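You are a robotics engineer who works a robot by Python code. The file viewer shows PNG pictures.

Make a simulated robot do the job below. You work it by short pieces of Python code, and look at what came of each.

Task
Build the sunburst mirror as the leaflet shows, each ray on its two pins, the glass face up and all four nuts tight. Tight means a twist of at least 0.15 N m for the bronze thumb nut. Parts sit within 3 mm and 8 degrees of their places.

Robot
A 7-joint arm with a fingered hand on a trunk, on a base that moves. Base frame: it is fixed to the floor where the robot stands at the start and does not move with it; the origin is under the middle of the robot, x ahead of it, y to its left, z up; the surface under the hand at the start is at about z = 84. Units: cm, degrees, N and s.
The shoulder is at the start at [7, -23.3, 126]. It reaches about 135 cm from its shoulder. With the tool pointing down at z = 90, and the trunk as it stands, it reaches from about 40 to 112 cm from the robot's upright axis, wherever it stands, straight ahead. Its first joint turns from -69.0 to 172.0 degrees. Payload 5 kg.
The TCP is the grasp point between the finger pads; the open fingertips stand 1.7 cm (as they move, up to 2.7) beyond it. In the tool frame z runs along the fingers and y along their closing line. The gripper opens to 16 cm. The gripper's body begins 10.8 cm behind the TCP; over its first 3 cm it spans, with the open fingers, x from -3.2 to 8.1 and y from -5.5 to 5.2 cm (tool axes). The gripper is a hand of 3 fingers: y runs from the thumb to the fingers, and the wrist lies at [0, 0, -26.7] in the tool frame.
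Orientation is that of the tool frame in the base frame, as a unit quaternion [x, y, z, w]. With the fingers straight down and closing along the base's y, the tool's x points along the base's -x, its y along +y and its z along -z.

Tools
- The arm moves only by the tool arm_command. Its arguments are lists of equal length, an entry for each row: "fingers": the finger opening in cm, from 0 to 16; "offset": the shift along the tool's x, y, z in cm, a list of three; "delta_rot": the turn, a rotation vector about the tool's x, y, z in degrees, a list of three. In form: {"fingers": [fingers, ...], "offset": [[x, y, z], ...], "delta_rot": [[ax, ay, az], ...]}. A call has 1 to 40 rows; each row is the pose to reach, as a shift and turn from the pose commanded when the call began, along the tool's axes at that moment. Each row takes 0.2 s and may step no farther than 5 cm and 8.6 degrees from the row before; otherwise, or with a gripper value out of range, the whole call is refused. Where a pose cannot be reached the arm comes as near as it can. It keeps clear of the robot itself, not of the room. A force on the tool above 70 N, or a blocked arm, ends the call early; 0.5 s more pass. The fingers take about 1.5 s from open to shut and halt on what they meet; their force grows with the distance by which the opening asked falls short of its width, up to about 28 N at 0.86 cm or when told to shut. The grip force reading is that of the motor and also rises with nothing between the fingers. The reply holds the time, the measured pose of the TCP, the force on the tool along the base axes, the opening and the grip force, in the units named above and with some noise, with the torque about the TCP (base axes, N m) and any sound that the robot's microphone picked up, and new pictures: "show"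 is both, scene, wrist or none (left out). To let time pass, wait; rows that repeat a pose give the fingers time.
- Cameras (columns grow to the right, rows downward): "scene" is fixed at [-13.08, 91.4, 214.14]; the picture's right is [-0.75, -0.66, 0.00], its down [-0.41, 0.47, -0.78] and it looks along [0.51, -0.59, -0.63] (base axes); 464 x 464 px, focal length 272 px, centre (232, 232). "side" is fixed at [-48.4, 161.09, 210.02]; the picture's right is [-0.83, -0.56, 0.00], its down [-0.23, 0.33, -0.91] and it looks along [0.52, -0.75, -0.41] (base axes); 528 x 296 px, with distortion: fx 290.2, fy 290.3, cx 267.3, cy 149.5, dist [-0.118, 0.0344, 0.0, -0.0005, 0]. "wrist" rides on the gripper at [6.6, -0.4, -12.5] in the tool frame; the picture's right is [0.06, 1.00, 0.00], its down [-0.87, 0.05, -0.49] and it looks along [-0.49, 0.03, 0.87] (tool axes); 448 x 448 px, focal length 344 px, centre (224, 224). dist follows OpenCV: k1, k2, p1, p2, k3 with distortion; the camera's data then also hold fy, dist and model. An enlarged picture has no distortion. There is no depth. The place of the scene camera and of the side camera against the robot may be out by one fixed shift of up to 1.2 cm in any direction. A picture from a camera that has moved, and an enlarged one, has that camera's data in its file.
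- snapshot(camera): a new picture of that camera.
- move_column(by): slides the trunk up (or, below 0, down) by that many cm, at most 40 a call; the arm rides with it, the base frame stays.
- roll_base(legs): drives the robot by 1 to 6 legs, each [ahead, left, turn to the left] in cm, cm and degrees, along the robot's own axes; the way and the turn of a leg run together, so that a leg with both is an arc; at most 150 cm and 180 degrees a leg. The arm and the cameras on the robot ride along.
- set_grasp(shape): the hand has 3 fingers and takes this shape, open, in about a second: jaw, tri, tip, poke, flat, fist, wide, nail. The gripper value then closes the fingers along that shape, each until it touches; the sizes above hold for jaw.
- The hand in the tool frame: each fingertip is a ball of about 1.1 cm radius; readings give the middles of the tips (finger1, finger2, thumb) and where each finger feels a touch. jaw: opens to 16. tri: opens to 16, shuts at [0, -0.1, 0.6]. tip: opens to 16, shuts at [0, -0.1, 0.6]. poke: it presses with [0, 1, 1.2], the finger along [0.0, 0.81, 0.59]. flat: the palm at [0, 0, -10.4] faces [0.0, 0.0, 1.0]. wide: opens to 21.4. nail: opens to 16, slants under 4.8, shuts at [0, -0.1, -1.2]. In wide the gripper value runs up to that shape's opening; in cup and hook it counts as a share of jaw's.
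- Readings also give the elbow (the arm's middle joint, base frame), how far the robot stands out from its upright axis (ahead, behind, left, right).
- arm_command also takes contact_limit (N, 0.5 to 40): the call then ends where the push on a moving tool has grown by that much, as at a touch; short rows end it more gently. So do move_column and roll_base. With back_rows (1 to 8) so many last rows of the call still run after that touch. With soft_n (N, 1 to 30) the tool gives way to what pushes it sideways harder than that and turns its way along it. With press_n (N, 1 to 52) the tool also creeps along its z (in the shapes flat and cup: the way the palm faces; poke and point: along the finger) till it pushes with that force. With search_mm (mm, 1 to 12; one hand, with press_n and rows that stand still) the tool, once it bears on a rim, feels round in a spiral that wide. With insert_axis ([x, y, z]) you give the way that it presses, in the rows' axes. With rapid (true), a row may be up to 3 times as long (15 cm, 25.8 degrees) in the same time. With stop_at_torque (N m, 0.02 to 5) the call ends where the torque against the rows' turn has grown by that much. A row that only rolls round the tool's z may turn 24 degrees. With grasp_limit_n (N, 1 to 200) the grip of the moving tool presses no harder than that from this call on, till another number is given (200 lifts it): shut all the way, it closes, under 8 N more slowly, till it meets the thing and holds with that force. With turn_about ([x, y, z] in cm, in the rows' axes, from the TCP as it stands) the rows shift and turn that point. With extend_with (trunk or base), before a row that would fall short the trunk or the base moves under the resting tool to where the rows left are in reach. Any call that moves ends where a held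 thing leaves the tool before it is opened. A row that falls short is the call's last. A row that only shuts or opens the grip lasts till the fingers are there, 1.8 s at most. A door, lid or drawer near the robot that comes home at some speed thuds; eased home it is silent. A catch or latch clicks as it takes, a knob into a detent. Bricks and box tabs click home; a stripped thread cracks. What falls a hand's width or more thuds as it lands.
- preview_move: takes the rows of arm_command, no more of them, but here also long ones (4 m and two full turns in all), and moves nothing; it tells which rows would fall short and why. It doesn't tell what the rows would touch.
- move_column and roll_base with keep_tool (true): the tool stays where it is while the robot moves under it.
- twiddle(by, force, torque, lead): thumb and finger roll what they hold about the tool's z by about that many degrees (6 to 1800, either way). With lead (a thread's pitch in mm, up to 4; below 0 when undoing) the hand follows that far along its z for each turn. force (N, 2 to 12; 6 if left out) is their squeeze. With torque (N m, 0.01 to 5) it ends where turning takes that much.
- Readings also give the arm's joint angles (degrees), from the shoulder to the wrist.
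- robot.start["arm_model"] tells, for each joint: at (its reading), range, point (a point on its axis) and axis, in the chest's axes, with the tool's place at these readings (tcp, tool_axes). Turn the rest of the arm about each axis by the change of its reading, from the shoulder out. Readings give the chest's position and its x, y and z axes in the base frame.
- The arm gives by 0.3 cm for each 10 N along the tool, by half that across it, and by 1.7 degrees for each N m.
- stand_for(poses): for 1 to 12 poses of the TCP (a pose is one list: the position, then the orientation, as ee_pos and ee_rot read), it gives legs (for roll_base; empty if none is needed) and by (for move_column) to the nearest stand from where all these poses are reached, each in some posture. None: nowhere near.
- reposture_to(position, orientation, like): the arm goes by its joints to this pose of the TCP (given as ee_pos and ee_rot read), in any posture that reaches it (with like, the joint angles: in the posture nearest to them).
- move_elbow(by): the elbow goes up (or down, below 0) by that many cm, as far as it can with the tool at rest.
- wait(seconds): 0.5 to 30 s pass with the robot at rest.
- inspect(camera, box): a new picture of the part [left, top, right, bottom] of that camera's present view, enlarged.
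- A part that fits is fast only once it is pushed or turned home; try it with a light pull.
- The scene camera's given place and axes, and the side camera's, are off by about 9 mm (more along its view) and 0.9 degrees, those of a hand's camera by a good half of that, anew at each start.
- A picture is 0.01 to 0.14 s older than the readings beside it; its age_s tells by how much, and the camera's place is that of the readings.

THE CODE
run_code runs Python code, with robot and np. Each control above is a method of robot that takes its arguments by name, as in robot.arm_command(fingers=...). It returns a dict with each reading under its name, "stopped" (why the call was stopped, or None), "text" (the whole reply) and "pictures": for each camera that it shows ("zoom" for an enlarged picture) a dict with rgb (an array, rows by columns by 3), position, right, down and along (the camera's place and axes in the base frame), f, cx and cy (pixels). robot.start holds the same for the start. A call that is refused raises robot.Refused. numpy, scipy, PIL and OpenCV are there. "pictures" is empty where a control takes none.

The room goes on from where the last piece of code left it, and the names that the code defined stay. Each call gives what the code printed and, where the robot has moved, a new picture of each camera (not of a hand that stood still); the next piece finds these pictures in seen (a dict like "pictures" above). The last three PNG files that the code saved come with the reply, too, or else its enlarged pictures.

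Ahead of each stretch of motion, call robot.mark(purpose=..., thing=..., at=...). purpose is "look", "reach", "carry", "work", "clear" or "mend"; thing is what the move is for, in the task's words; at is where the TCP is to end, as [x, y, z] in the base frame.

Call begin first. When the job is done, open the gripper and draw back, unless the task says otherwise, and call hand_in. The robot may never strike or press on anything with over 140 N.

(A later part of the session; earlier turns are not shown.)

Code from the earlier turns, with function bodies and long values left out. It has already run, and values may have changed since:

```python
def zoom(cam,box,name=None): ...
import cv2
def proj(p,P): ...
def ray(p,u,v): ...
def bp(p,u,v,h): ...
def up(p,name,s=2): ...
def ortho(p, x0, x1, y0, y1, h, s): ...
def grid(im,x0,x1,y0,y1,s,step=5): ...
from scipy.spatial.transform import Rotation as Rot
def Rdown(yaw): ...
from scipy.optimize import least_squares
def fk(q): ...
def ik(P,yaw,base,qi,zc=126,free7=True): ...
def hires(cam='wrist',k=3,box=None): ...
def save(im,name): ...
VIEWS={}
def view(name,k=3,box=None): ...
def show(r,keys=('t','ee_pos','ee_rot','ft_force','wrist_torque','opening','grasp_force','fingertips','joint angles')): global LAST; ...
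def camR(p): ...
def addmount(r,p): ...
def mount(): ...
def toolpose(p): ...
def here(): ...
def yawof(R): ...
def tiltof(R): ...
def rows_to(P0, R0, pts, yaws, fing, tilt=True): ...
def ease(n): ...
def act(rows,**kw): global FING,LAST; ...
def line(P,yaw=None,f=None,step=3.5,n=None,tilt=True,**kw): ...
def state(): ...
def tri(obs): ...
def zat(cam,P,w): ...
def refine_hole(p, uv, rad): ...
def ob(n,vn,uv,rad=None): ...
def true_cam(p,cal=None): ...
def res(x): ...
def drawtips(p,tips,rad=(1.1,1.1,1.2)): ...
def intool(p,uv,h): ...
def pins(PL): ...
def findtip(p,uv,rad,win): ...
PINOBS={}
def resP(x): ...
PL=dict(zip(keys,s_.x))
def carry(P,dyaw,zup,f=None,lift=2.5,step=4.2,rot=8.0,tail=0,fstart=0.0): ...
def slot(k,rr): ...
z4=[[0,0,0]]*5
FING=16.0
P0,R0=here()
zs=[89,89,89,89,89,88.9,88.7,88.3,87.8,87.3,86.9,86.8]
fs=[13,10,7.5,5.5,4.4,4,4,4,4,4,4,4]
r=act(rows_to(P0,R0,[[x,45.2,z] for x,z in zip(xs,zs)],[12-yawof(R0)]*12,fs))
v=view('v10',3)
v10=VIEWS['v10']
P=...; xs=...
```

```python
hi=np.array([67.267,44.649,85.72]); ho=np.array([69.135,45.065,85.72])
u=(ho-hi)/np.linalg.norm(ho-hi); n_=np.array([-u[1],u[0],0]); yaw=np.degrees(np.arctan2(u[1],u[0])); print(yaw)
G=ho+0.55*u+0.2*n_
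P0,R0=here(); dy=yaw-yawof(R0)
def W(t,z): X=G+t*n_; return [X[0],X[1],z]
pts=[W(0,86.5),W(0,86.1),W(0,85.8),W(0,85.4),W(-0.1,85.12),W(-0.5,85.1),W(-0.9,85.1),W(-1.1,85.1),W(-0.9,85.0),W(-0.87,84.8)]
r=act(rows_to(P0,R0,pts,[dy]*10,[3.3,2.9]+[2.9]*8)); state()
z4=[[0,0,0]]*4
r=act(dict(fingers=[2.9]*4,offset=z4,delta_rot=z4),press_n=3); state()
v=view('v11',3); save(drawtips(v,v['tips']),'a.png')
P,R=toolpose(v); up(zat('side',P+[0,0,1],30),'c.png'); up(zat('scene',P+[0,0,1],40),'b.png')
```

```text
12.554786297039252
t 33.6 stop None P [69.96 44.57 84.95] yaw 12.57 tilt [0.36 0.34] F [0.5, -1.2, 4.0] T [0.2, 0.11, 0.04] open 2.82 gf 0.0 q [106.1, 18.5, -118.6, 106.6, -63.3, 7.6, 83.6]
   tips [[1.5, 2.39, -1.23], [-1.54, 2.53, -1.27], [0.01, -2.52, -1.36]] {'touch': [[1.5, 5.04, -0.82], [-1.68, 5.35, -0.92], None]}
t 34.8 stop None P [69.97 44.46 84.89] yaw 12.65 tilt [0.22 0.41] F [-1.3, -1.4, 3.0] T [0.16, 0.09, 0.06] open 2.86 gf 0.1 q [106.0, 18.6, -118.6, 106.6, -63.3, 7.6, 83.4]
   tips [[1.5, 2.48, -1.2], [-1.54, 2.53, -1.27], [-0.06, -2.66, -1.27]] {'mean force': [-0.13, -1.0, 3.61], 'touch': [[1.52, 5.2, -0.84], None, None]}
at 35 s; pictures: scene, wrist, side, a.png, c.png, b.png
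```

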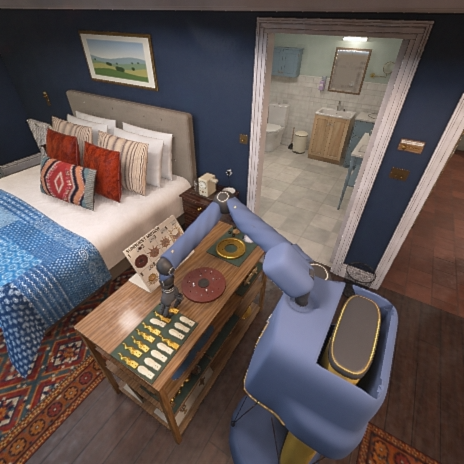

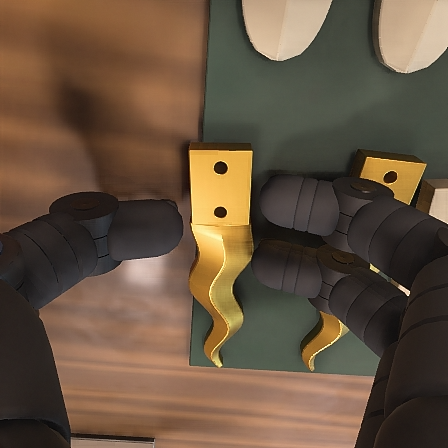

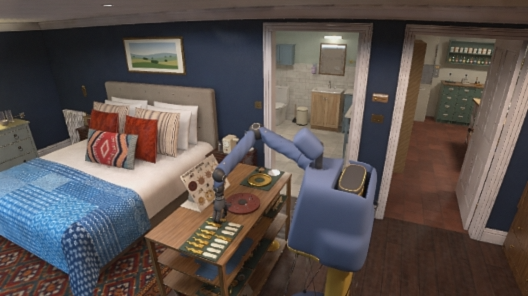

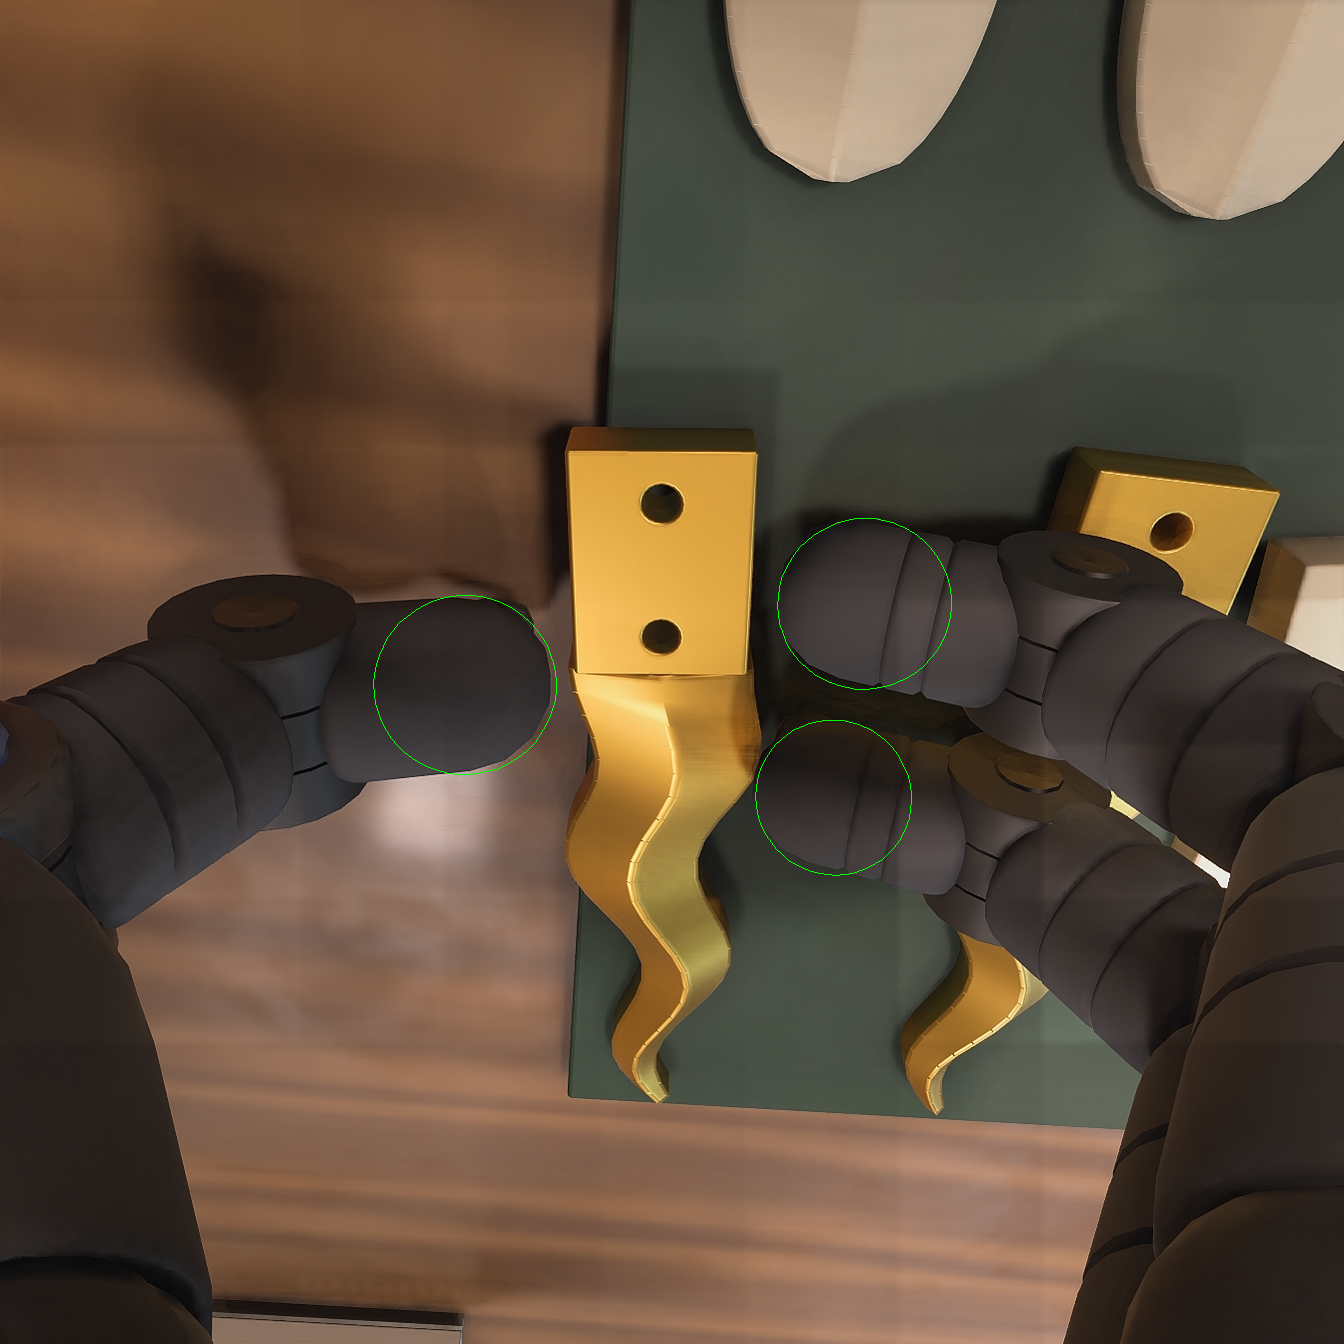

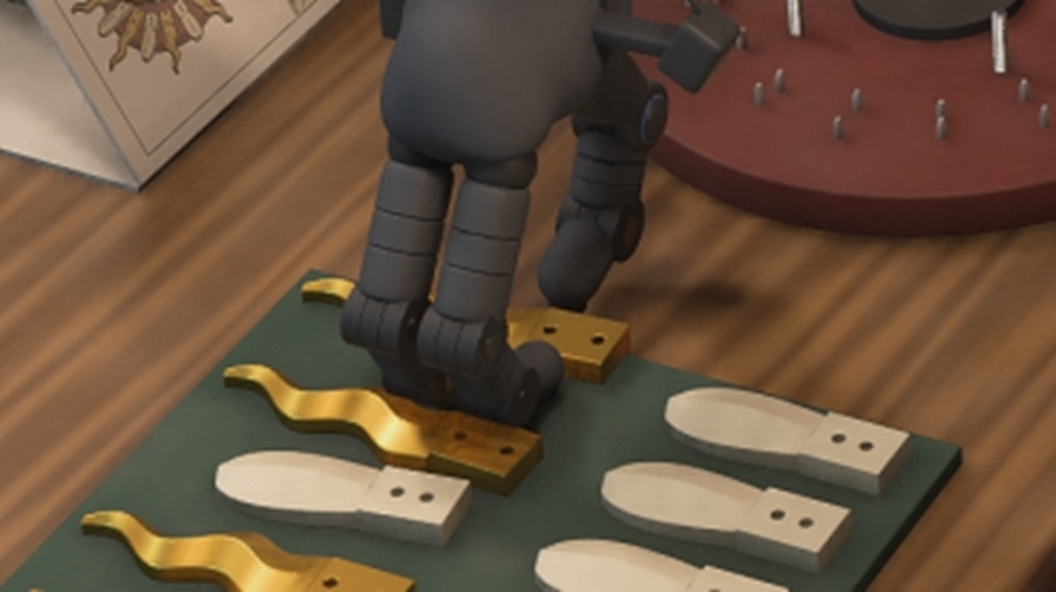

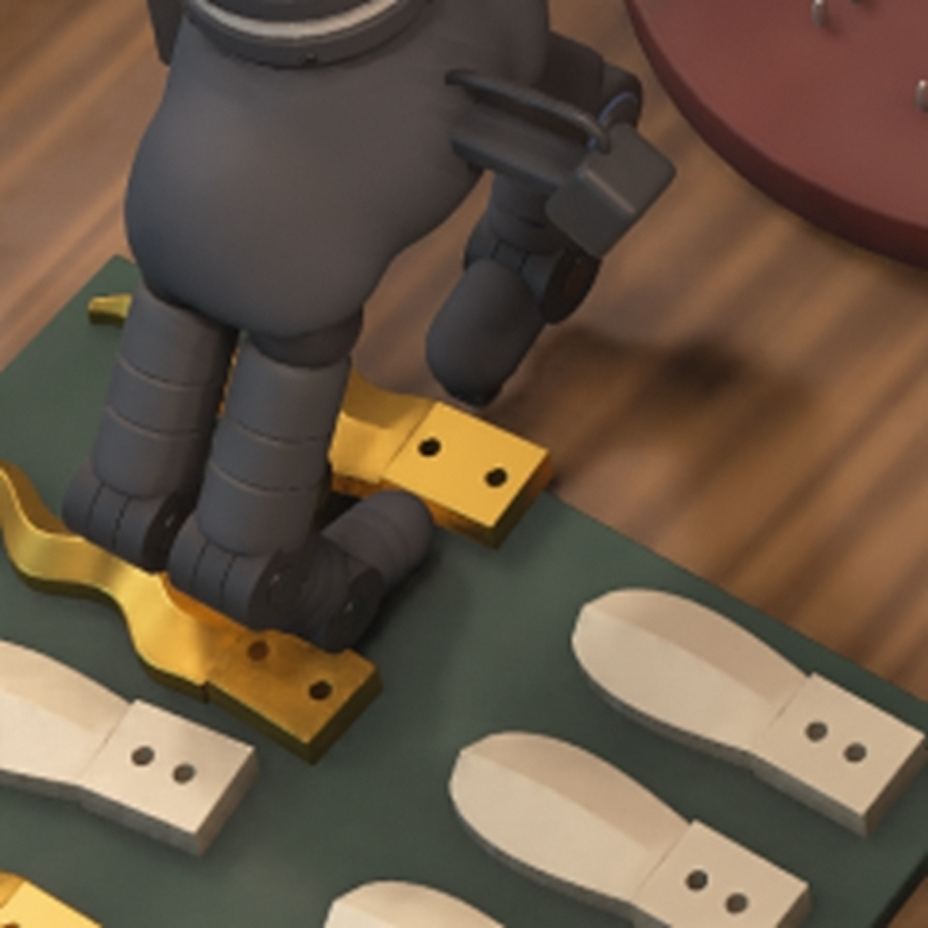

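```python
v11=VIEWS['v11']
for n,uv,rad in [('1i',(662,503),21),('1o',(661,636),19),('2i',(1171,531),20)]:
    uv,sz=refine_hole(v11,uv,rad); print(n,*intool(v11,uv,85.72),np.round(sz,1))
z4=[[0,0,0]]*5
r=act(dict(fingers=[0]*5,offset=z4,delta_rot=z4),press_n=3,grasp_limit_n=5); state()
v=view('v12',3,[75,75,375,375]); save(drawtips(v,v['tips']),'b.png')
r=act(dict(fingers=[0]*4,offset=[[0,0,-0.2],[0,0,-0.5],[0,0,-0.9],[0,0,-1.3]],delta_rot=[[0,0,0]]*4)); state()
v=view('v13',3,[75,75,375,375]); save(drawtips(v,v['tips']),'a.png')
P,R=toolpose(v); up(zat('side',P+[0,0,0],30),'c.png')
```

```text
1i [67.538 43.718 85.72 ] [ 2.531 -0.191 -0.843] [39.9 42.8]
1o [69.375 44.252 85.72 ] [ 0.622 -0.072 -0.832] [35.3 39.5]
2i [66.019 50.086 85.72 ] [ 2.619  6.355 -0.803] [34.7 46.1]
t 36.3 stop None P [69.89 44.59 84.83] yaw 12.52 tilt [0.37 0.21] F [0.5, 0.1, 3.5] T [-0.04, -0.01, 0.01] open 2.15 gf 4.9 q [106.0, 18.4, -118.6, 106.5, -63.4, 7.5, 83.6]
   tips [[1.52, 1.94, -1.19], [-1.46, 2.14, -1.18], [-0.03, -2.26, -1.42]] {'mean force': [0.0, -0.05, 2.23], 'touch': [[1.53, 0.96, -1.01], [-1.37, 1.38, -0.69], [0.0, -1.37, -0.79]]}
t 37.5 stop None P [69.74 44.63 85.95] yaw 12.66 tilt [0.24 0.21] F [-0.6, 0.3, 0.5] T [0.0, 0.01, 0.01] open 1.83 gf 4.6 q [106.7, 18.7, -118.0, 107.0, -64.0, 8.2, 83.8]
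   tips [[1.56, 1.72, -1.16], [-1.46, 2.14, -1.18], [0.08, -2.13, -1.25]] {'touch': [[1.08, 1.05, -0.3], [-1.14, 1.42, -0.35], [-0.28, -1.34, -0.19]]}
at 38 s; pictures: scene, wrist, side, b.png, a.png, c.png
```

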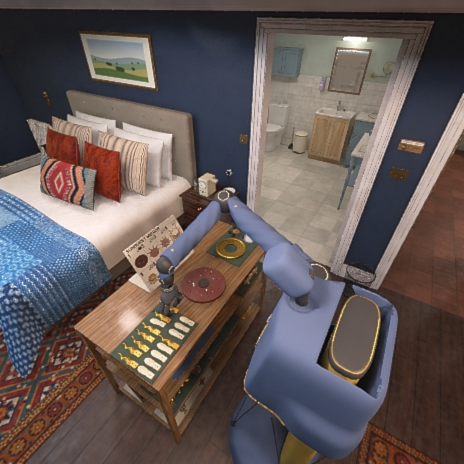

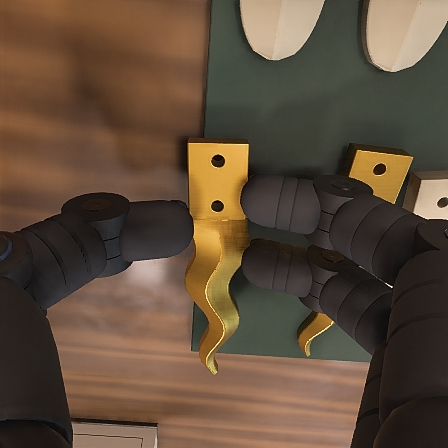

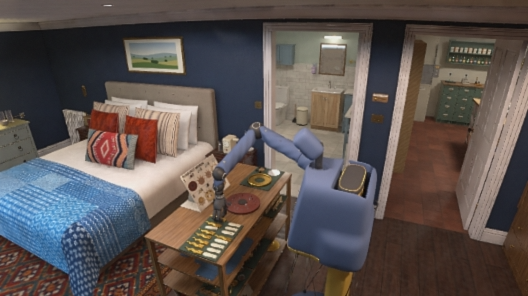

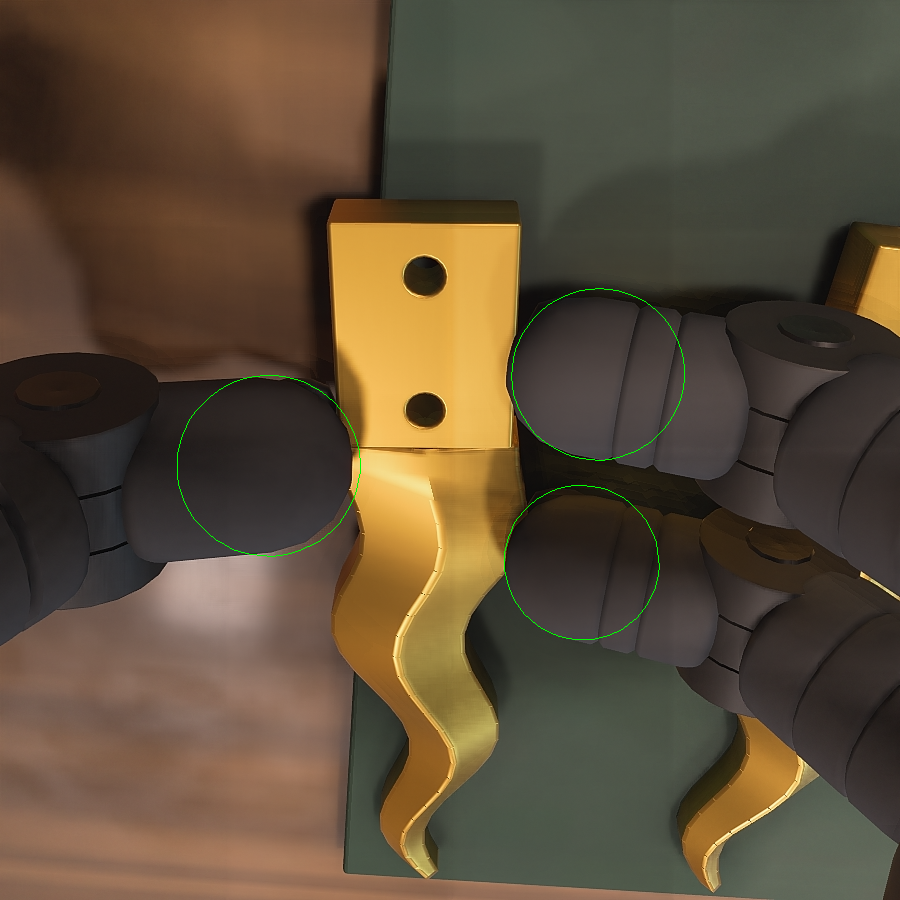

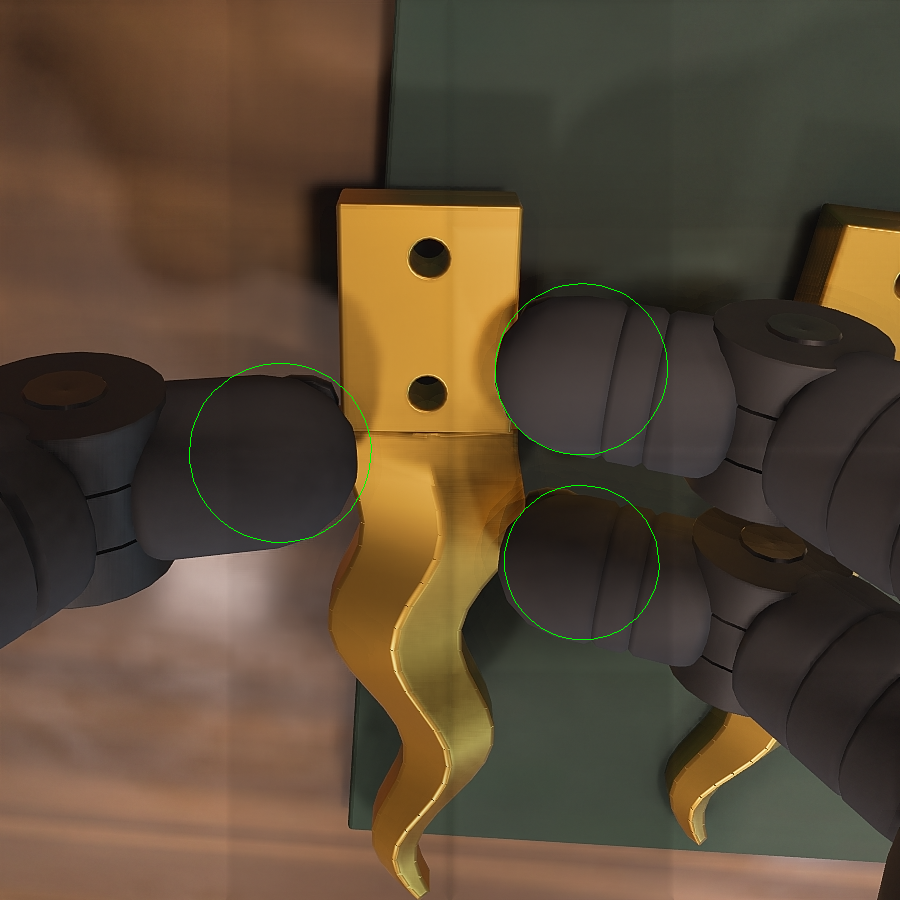

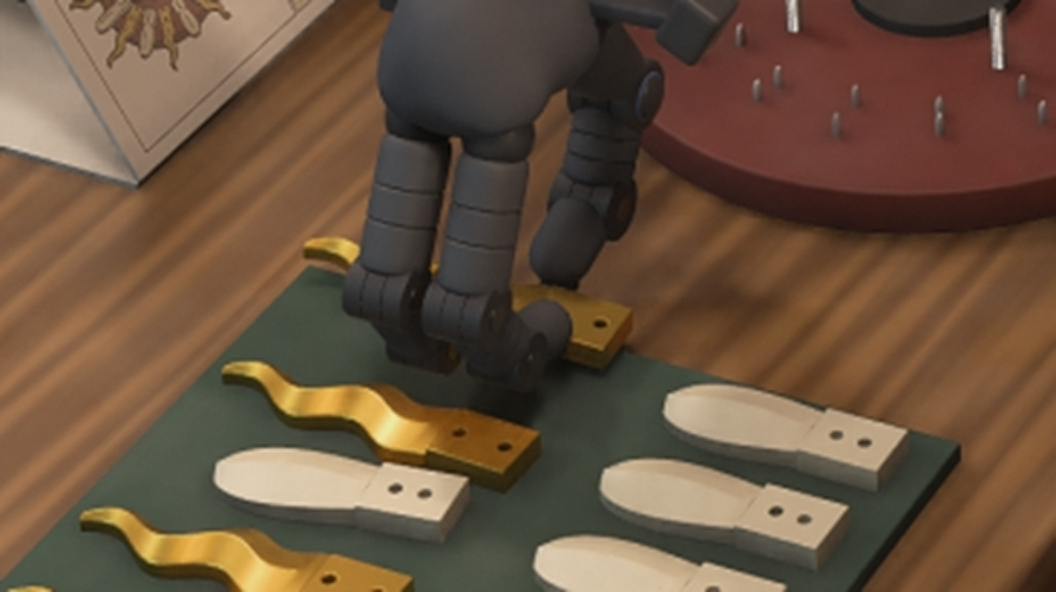

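```python
v12,v13=VIEWS['v12'],VIEWS['v13']
def rayframe(hi,ho):
    u=(ho-hi); u[2]=0; u/=np.linalg.norm(u); return u,np.array([-u[1],u[0],0])
c=true_cam(v12); hi=bp(c,*refine_hole(v12,(424,276),21)[0],85.72); ho=bp(c,*refine_hole(v12,(425,410),19)[0],85.72); u,n_=rayframe(hi,ho)
print(np.linalg.norm(hi-ho))
for uv in [(329,223),(520,225),(512,447)]:
    X=bp(c,*uv,85.72)-ho; print(X@u,X@n_)
# tip of ray 1 from v2, v4 (before it was touched)
X,e=tri([(true_cam(VIEWS['v1']),(1120,392)),(true_cam(VIEWS['v2']),(787,673)),(true_cam(VIEWS['v4']),(637,963))]); print(X,e)
hi0=np.array([66.914,45.338,85.7]); ho0=np.array([68.78,45.727,85.7]); u0,n0=rayframe(hi0,ho0); print((X-ho0)@u0,(X-ho0)@n0,X[2]-85.72)
X=bp(c,428,875,X[2])-ho; print(X@u,X@n_)
a=hires('wrist',6,[170,125,270,380]); save(a,'a.png'); VIEWS['v13z']=a
```

```text
1.9067204556116106
-2.592083275782018 -1.1751993769257292
-2.585260396614916 1.1626308823309222
0.5624310135276078 1.1856987720901269
[78.485 47.721 85.439] [2.1, 0.6, 3.0]
9.908094436607186 -0.028263004252341746 -0.2806622258796523
9.970637234301504 -0.0029699686373840127
at 38 s; pictures: a.png
```

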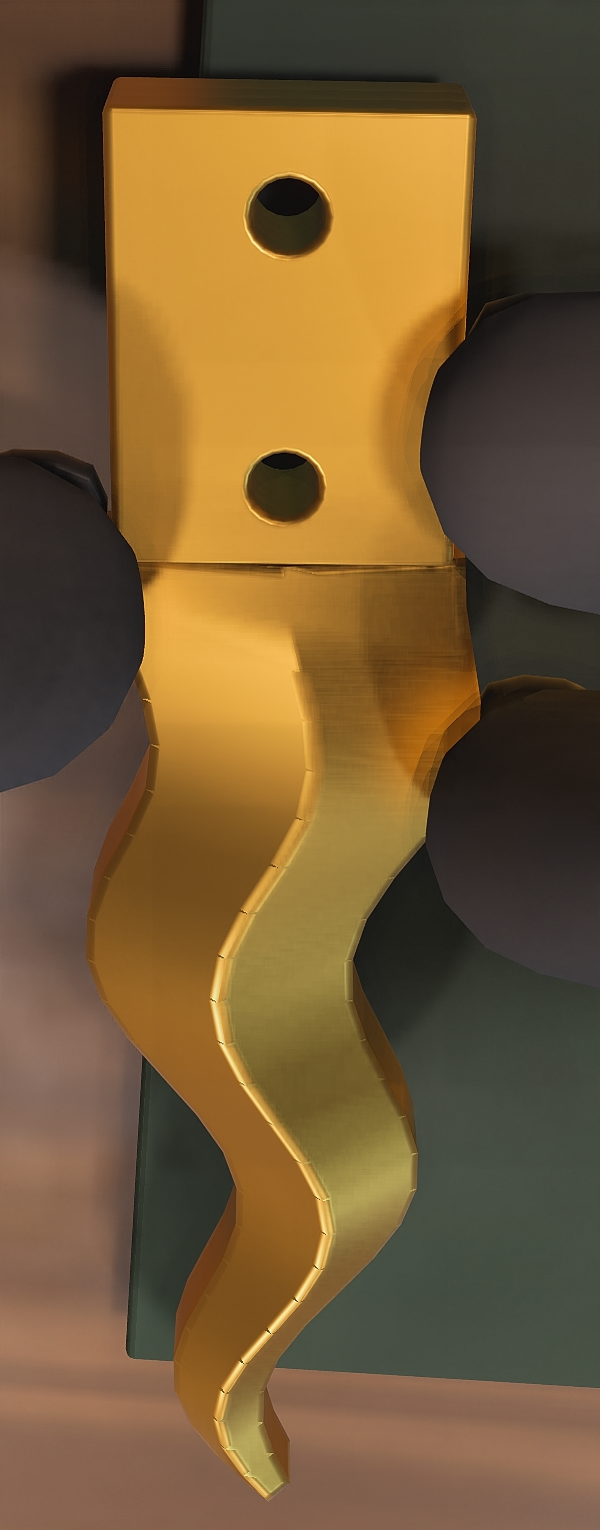

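```python
def toolcam(p):
    c=true_cam(p); P,R=toolpose(p); q=dict(p)
    q.update(position=R.T@(c['position']-P),right=R.T@c['right'],down=R.T@c['down'],along=R.T@c['along']); return q
RB=np.array([[-1,0,0],[0,1,0],[0,0,-1.]])   # ray frame (s,t,up) -> tool, when level
def raypose(x): return x[:3],RB@Rot.from_euler('ZYX',x[3:6],degrees=True).as_matrix()
def pnp(p,M,UV,x0=(0.6,0,-0.6,0,0,0),w=None,prior=None):
    tc=toolcam(p); M=np.array(M,float); UV=np.array(UV,float); w=np.ones(len(M)) if w is None else np.array(w)
    def f(x):
        t,R=raypose(x); e=((proj(tc,M@R.T+t)-UV)*w[:,None]).ravel()
        return e if prior is None else np.r_[e,prior(x)]
    s=least_squares(f,np.array(x0,float)); J=s.jac
    return s.x,s.fun,np.sqrt(np.diag(np.linalg.inv(J.T@J)))
a=VIEWS['v13z']
M=[(0,0,0),(-1.9,0,0),(-2.6,-1.17,0),(-2.6,1.17,0),(0.57,1.17,0),(9.95,-0.01,-0.28)]
UV=[refine_hole(a,(285,486),38)[0],refine_hole(a,(288,216),41)[0],(106,109),(475,114),(457,566),(276,1493)]
print(*pnp(a,M,UV),sep='\n')
M2=M; UV2=[refine_hole(v12,(425,410),19)[0],refine_hole(v12,(424,276),21)[0],(329,223),(520,225),(512,447),(428,875)]
print(*pnp(v12,M2,UV2),sep='\n')
```

```text
[ 0.734 -0.198 -0.545  3.209 -4.603 -1.025]
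[ 1.837  1.464  0.546  1.291  0.423 -1.353  0.082 -1.339 -3.513  0.198  0.637 -0.142]
[0.012 0.003 0.029 0.044 0.138 0.681]
[ 0.66  -0.224 -0.875  3.819  0.283 -0.149]
[ 0.103  0.115 -0.06   0.744  0.477 -0.167  0.307 -0.986 -1.144  0.439  0.299 -0.099]
[0.024 0.006 0.056 0.09  0.245 0.997]
at 38 s; pictures: none, as the robot has not moved
```

```python
r=robot.wait(seconds=1.5); LAST=r; state()
a2=hires('wrist',6,[170,125,270,380]); save(np.hstack([a['rgb'],a2['rgb']]),'a.png')
print(refine_hole(a2,(285,486),38),refine_hole(a2,(288,216),41)); print(UV[:2])
```

```text
t 39.0 stop None P [69.92 44.6  85.95] yaw 12.54 tilt [0.3  0.26] F [0.0, -1.0, -0.6] T [-0.01, 0.0, -0.02] open 1.8 gf 5.1 q [106.8, 18.7, -118.0, 106.9, -64.1, 8.3, 83.8]
   tips [[1.56, 1.72, -1.16], [-1.48, 1.95, -1.24], [0.08, -2.13, -1.25]] {'mean force': [-0.06, -0.05, -0.18], 'touch': [[1.1, 1.02, -0.22], [-1.06, 1.46, -0.29], [-0.25, -1.37, -0.17]]}
(array([286.599, 487.4  ]), (74.55380249023438, 77.93212890625)) (array([290.282, 217.559]), (82.71348571777344, 85.27466583251953))
[array([285.591, 487.854]), array([289.486, 217.14 ])]
at 39 s; pictures: scene, wrist, side, a.png
```

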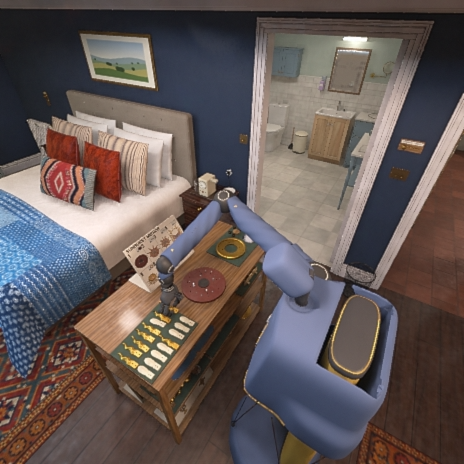

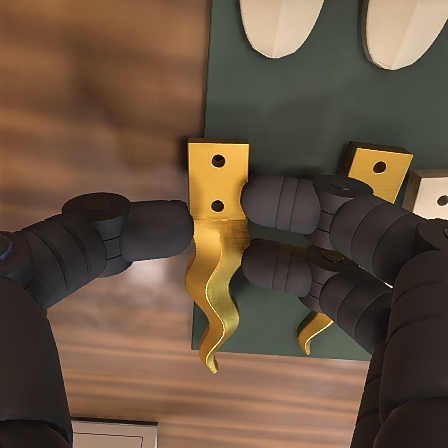

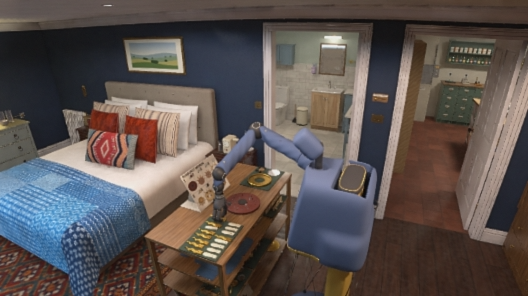

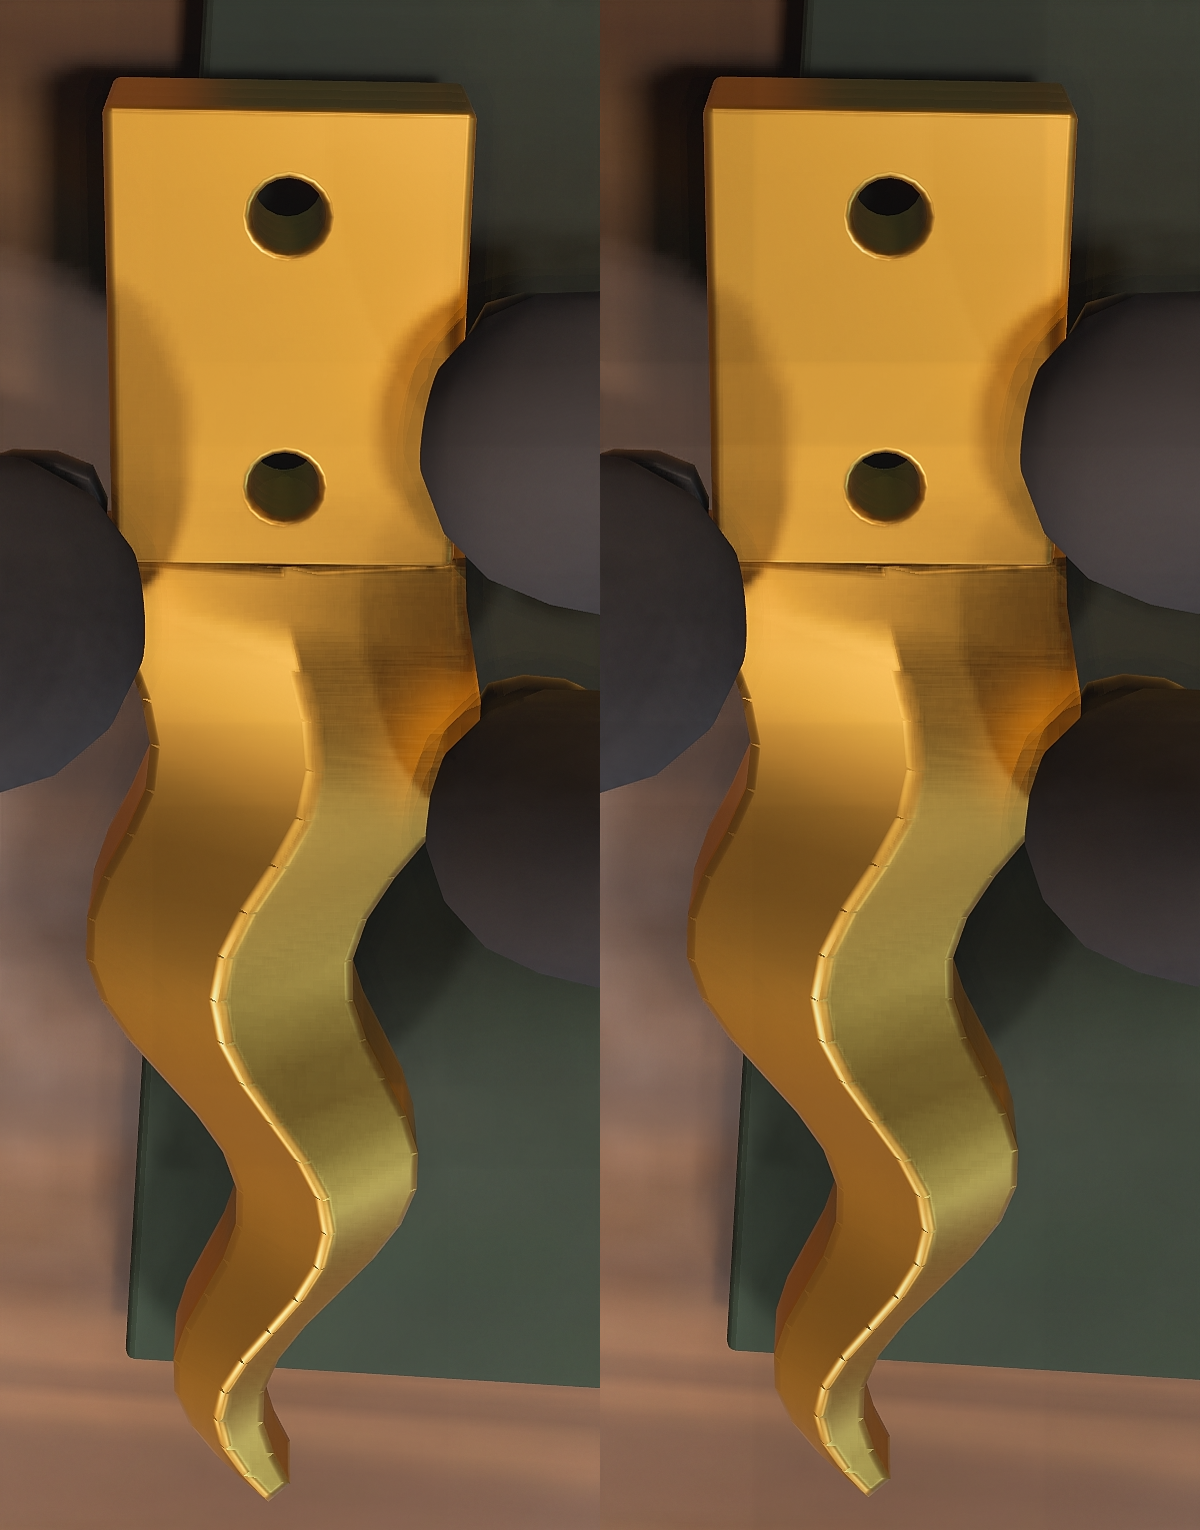

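```python
def rowsR(P0,R0,pts,Rs,fing):
    return dict(fingers=[round(float(f),2) for f in fing],offset=[[round(float(a),3) for a in R0.T@(np.array(P)-P0)] for P in pts],
                delta_rot=[[round(float(a),3) for a in Rot.from_matrix(R0.T@Ri).as_rotvec(degrees=True)] for Ri in Rs])
def Rz(a): return Rot.from_euler('z',a,degrees=True).as_matrix()
def blendR(R0,R1,dyaw,h):
    # turn dyaw about the vertical, the rest (tilt) spread evenly
    E=Rot.from_matrix((Rz(dyaw)@R0).T@R1).as_rotvec()
    return [Rz(dyaw*a)@R0@Rot.from_rotvec(E*a).as_matrix() for a in h]
sm=lambda a:np.clip(a,0,1)**2*(3-2*np.clip(a,0,1))
def dyaw_for(R0,R1,j7=None,j7shift=0):
    d=(yawof(R1)-yawof(R0)+180)%360-180
    j7=LAST['joint angles'][6] if j7 is None else j7
    c=sorted([d,d-360,d+360],key=lambda a:(abs(j7+j7shift-a)>168,abs(a)))
    return c[0]
def carryR(P,R1,zup,dyaw=None,f=None,step=4.2,rot=8.0,tail=0,fwin=(0.0,0.6),start=None,h0=0.10,first=1.2):
    P0,R0=here() if start is None else start; P=np.array(P,float); f=FING if f is None else f
    if dyaw is None: dyaw=dyaw_for(R0,R1)
    s=np.linspace(0,1,600); h=sm((s-h0)/(0.96-h0))
    z=P0[2]+(zup-P0[2])*(1-(1-np.clip(s/0.26,0,1))**2)+(P[2]-zup)*sm((s-0.72)/0.28)
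    pts=np.c_[P0[0]+(P[0]-P0[0])*h,P0[1]+(P[1]-P0[1])*h,z]; ya=dyaw*h
    ds=np.maximum(np.linalg.norm(np.diff(pts,axis=0),axis=1)/step,np.abs(np.diff(ya))/rot)
    ds=np.maximum(ds,np.abs(np.diff(z))/np.where(s[1:]<0.1,first,2.0))
    L=np.r_[0,np.cumsum(ds+0.003)]; n=int(np.ceil(L[-1]))
    si=np.interp(np.arange(1,n+1)/n*L[-1],L,s)
    Pn=np.stack([np.interp(si,s,pts[:,i]) for i in range(3)],1); Rs=blendR(R0,R1,dyaw,np.interp(si,s,h))
    F=FING+(f-FING)*np.clip((si-fwin[0])/(fwin[1]-fwin[0]),0,1)
    return rowsR(P0,R0,list(Pn)+[Pn[-1]]*tail,Rs+[Rs[-1]]*tail,list(F)+[F[-1]]*tail)
def tool_for(x,k,ztop,pl=None):
    pl=PL if pl is None else pl
    t,Rr=raypose(x); a=pl['ph']+22.5*k; rr=pl['rgo'] if k%2==0 else pl['rco']
    X=np.array([pl['cx']+rr*np.cos(np.radians(a)),pl['cy']+rr*np.sin(np.radians(a)),ztop])
    R=Rz(a)@Rr.T; return X-R@t,R
xr=pnp(a,M,UV)[0]; xr[5]=0
P1,R1=tool_for(xr,0,88.6); print(P1,yawof(R1),tiltof(R1))
rows=carryR(P1,R1,90.0,tail=1); print(len(rows['offset']))
robot.mark(purpose='carry',thing='gold ray',at=[float(P1[0]),float(P1[1]),86.6])
r=act(rows); state()
v=view('h1',3); im=v['rgb'].copy(); c=true_cam(v)
for q in proj(c,pins(PL)): cv2.circle(im,(int(q[0]),int(q[1])),12,(0,255,0),1)
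save(im,'a.png')
P,R=toolpose(v); up(zat('side',P+[0,0,-1],30),'c.png')
```

```text
[81.249 23.328 88.004] 13.857588831685234 [-4.4   -1.352]
12
t 41.8 stop None P [81.24 23.27 88.15] yaw 13.63 tilt [-4.43 -1.43] F [-0.5, 0.9, 0.1] T [0.01, 0.02, -0.01] open 1.8 gf 4.6 q [111.4, 33.2, -126.3, 98.4, -66.5, 17.6, 58.3]
   tips [[1.56, 1.72, -1.16], [-1.48, 1.95, -1.24], [0.08, -2.13, -1.25]] {'touch': [[1.14, 1.07, -0.32], [-1.15, 1.42, -0.16], [-0.24, -1.34, -0.22]]}
at 42 s; pictures: scene, wrist, side, a.png, c.png
```

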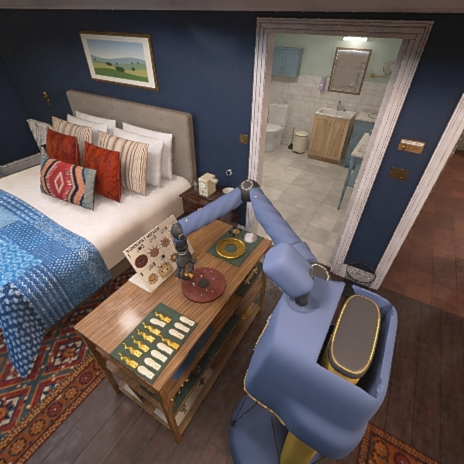

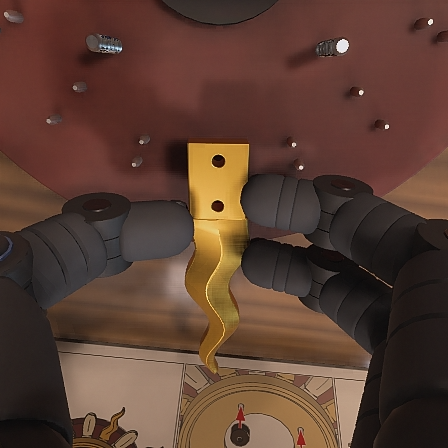

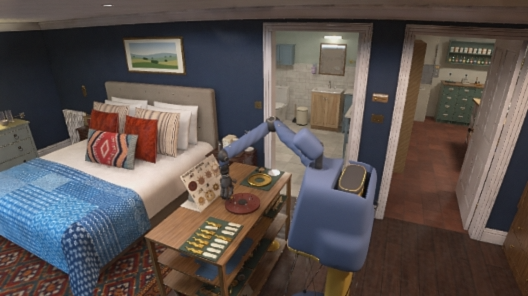

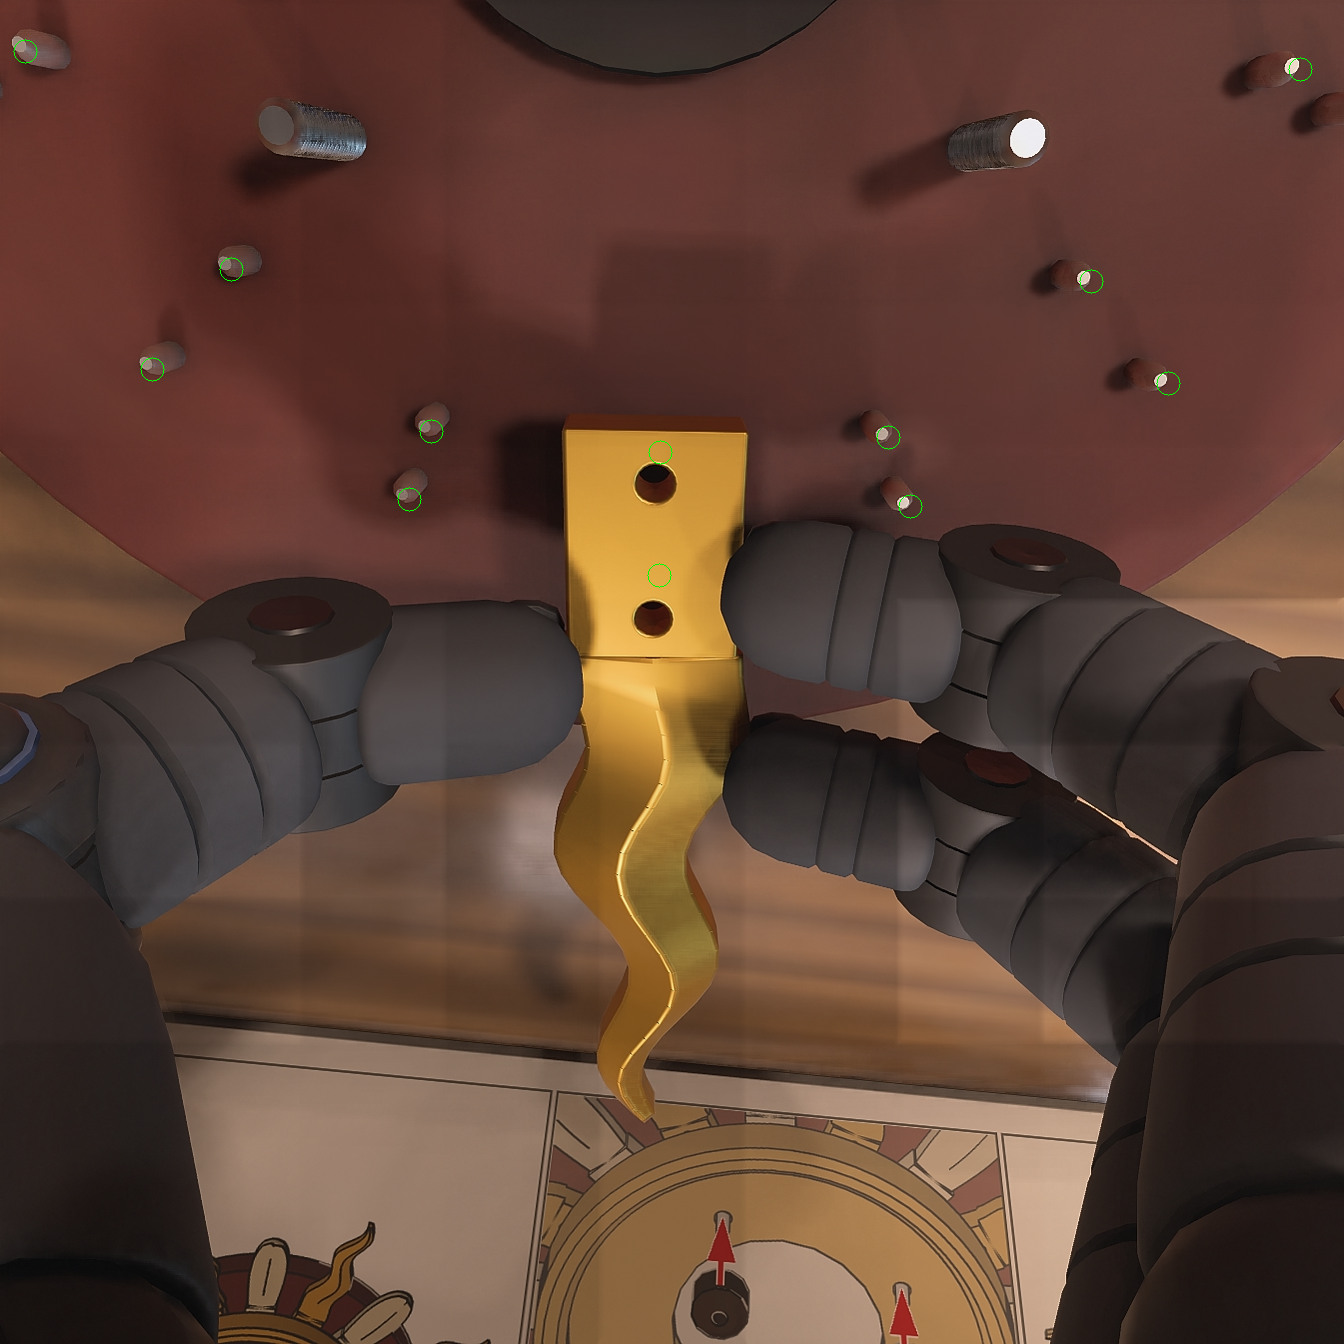

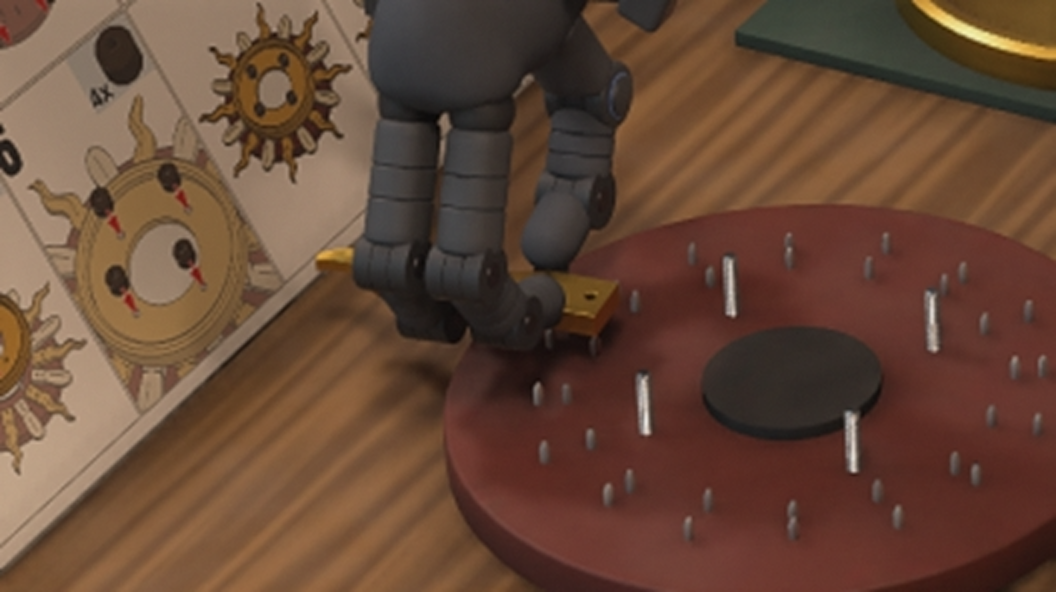

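```python
def tipmask(p,uv):
    return True
def fitplate(p,pl0=None,win=16,skip=(),minsc=22,verbose=True,fixz=False):
    pl=dict(PL if pl0 is None else pl0); c=true_cam(p); H,Wd=p['rgb'].shape[:2]
    for it,w in enumerate((win,5)):
        Pn=pins(pl); ob_={}
        for j,X in enumerate(Pn):
            if j//2 in skip: continue
            d=(X-c['position'])@c['along']
            if d<3: continue
            uv=proj(c,X); rad=0.095*p['f']/d
            if not(rad*2<uv[0]<Wd-rad*2 and rad*2<uv[1]<H-rad*2): continue
            q,sc=findtip(p,uv,rad,w)
            if q is not None and sc>minsc: ob_[j]=q
        def f(x):
            q=dict(pl,cx=x[0],cy=x[1],ph=x[2],z=x[3]); Pn=pins(q)
            return np.r_[np.concatenate([proj(c,Pn[j])-uv for j,uv in ob_.items()]),(x[3]-PL['z'])/(0.001 if fixz else 0.1)]
        s=least_squares(f,[pl['cx'],pl['cy'],pl['ph'],pl['z']],loss='cauchy',f_scale=2.0)
        pl.update(cx=s.x[0],cy=s.x[1],ph=s.x[2],z=s.x[3])
    e=np.linalg.norm(s.fun[:-1].reshape(-1,2),axis=1); good={j:uv for (j,uv),a in zip(ob_.items(),e) if a<3}
    if verbose: print('plate',s.x.round(3),'n',len(good),'/',len(ob_),'rms %.2f'%np.sqrt((e[e<3]**2).mean()))
    return pl,good
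RAY={'g':dict(d=1.9,s0=-2.6,s1=0.57,hw=1.185,rh=0.26),'c':dict(d=1.1,s0=-2.3,s1=0.9,hw=1.185,rh=0.26)}
def tabmodel(kind,sL=(-9,9),sR=(-9,9),end=True):
    m=RAY[kind]; P=[];N=[];T=[]
    for s0 in (0,-m['d']):
        for a in np.linspace(0,2*np.pi,24,endpoint=False): P.append([s0+m['rh']*np.cos(a),m['rh']*np.sin(a),0]); N.append([np.cos(a),np.sin(a),0]); T.append(0)
    for t in np.linspace(-1,1,14): P.append([m['s0'],t,0]); N.append([1,0,0]); T.append(1)
    for s_ in np.linspace(m['s0']+0.15,m['s1']-0.15,20):
        if sL[0]<s_<sL[1]: P.append([s_,m['hw'],0]); N.append([0,-1,0]); T.append(2)
        if sR[0]<s_<sR[1]: P.append([s_,-m['hw'],0]); N.append([0,1,0]); T.append(3)
    if end:
        for t in np.linspace(-0.8,0.8,10): P.append([m['s1'],t,0]); N.append([-1,0,0]); T.append(4)
    return np.array(P),np.array(N),np.array(T)
def edgefit(cam,rgb,posef,x0,model,wins=(14,6,3,2),prior=None,blur=1.0):
    P,N,T=model; g=cv2.GaussianBlur(np.log(rgb.astype(np.float32).mean(2)+25),(0,0),blur); x=np.array(x0,float); H,Wd=g.shape
    for w in wins:
        t,R=posef(x); a=proj(cam,P@R.T+t); b=proj(cam,(P+0.02*N)@R.T+t); n=b-a; n/=np.linalg.norm(n,axis=1)[:,None]
        rr=np.arange(-w-1,w+1.01,0.25)
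        pr=cv2.remap(g,(a[:,:1]+n[:,:1]*rr-.5).astype(np.float32),(a[:,1:]+n[:,1:]*rr-.5).astype(np.float32),cv2.INTER_LINEAR,borderMode=cv2.BORDER_REPLICATE)
        d=(pr[:,8:]-pr[:,:-8]); rc=rr[4:-4]; j=d.argmax(1); st=d.max(1); q=a+n*rc[j][:,None]; ok=(st>0.03)&(a>2).all(1)&(a[:,0]<Wd-2)&(a[:,1]<H-2)
        def f(x):
            t,R=posef(x); e=((proj(cam,P[ok]@R.T+t)-q[ok])*n[ok]).sum(1)
            return e if prior is None else np.r_[e,prior(x)]
        s=least_squares(f,x,loss='cauchy',f_scale=max(0.7,w/4)); x=s.x
    e=np.full(len(P),np.nan); e[ok]=s.fun[:ok.sum()]
    return x,e,q
def overlay(cam,rgb,posef,x,model,k=2):
    im=cv2.resize(rgb,None,fx=k,fy=k,interpolation=cv2.INTER_CUBIC); t,R=posef(x)
    for q in proj(cam,model[0]@R.T+t)*k: cv2.circle(im,(int(q[0]),int(q[1])),1,(0,255,255),-1)
    return im
h1=VIEWS['h1']; pl,good=fitplate(h1,skip=(0,)); PINOBS['h1']=good
z=zoom('wrist',[165,125,277,237]); tc=toolcam(z); mod=tabmodel('g',sL=(-9,-1.8),sR=(-9,-0.3))
x,e,q=edgefit(tc,z['rgb'],raypose,xr,mod,prior=lambda x:[x[5]/1.5]); print(x,[np.nanmean(e[mod[2]==i]).round(2) for i in range(5)],np.nanstd(e))
save(overlay(tc,z['rgb'],raypose,x,mod),'a.png')
tc12=toolcam(v12); x12,e,q=edgefit(tc12,v12['rgb'],raypose,[0.66,-0.224,-0.875,3.8,0,0],mod,prior=lambda x:[x[5]/1.5]); print(x12,[np.nanmean(e[mod[2]==i]).round(2) for i in range(5)],np.nanstd(e))
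P1,R1=tool_for(x,0,88.6,pl); P0,R0=toolpose(h1); print(P1-P0,Rot.from_matrix(R0.T@R1).as_rotvec(degrees=True))
c=true_cam(h1)
for top,bot in [((1027,137),(966,147)),((276,125),(347,139)),((1291,66),(1258,72)),((18,43),(54,51))]:
    best=None
    for zt in np.arange(86.6,90,0.02):
        X=bp(c,*top,zt)
        for zb in (85.9,86.0,86.1,86.2):
            pass
    print([ (zb,bp(c,*bot,zb)[:2].round(2), round(min(np.arange(86,90,0.02),key=lambda zt:np.linalg.norm(bp(c,*top,zt)[:2]-bp(c,*bot,zb)[:2])),2)) for zb in (86.0,86.1,86.2)])
```

```text
plate [70.886 19.898 16.928 86.888] n 10 / 10 rms 0.44
[ 0.663 -0.184 -0.399  3.39  -5.257 -0.164] [np.float64(-0.61), np.float64(-0.22), np.float64(0.0), np.float64(0.83), np.float64(0.04)] 1.1347490631791612
[ 0.611 -0.216 -0.8    3.8   -1.18   0.348] [np.float64(-0.5), np.float64(-0.18), np.float64(0.04), np.float64(0.18), np.float64(0.23)] 0.6684123053800072
[-0.072 -0.092 -0.013] [-0.205  0.609  0.09 ]
[(86.0, array([73.72, 25.2 ]), np.float64(88.74)), (86.1, array([73.73, 25.18]), np.float64(88.82)), (86.2, array([73.74, 25.15]), np.float64(88.9))]
[(86.0, array([76.22, 17.08]), np.float64(88.76)), (86.1, array([76.22, 17.1 ]), np.float64(88.84)), (86.2, array([76.21, 17.13]), np.float64(88.92))]
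[(86.0, array([71.71, 28.53]), np.float64(86.82)), (86.1, array([71.74, 28.48]), np.float64(86.92)), (86.2, array([71.76, 28.44]), np.float64(87.0))]
[(86.0, array([76.38, 13.17]), np.float64(86.82)), (86.1, array([76.38, 13.22]), np.float64(86.92)), (86.2, array([76.37, 13.27]), np.float64(87.02))]
at 42 s; pictures: a.png
```

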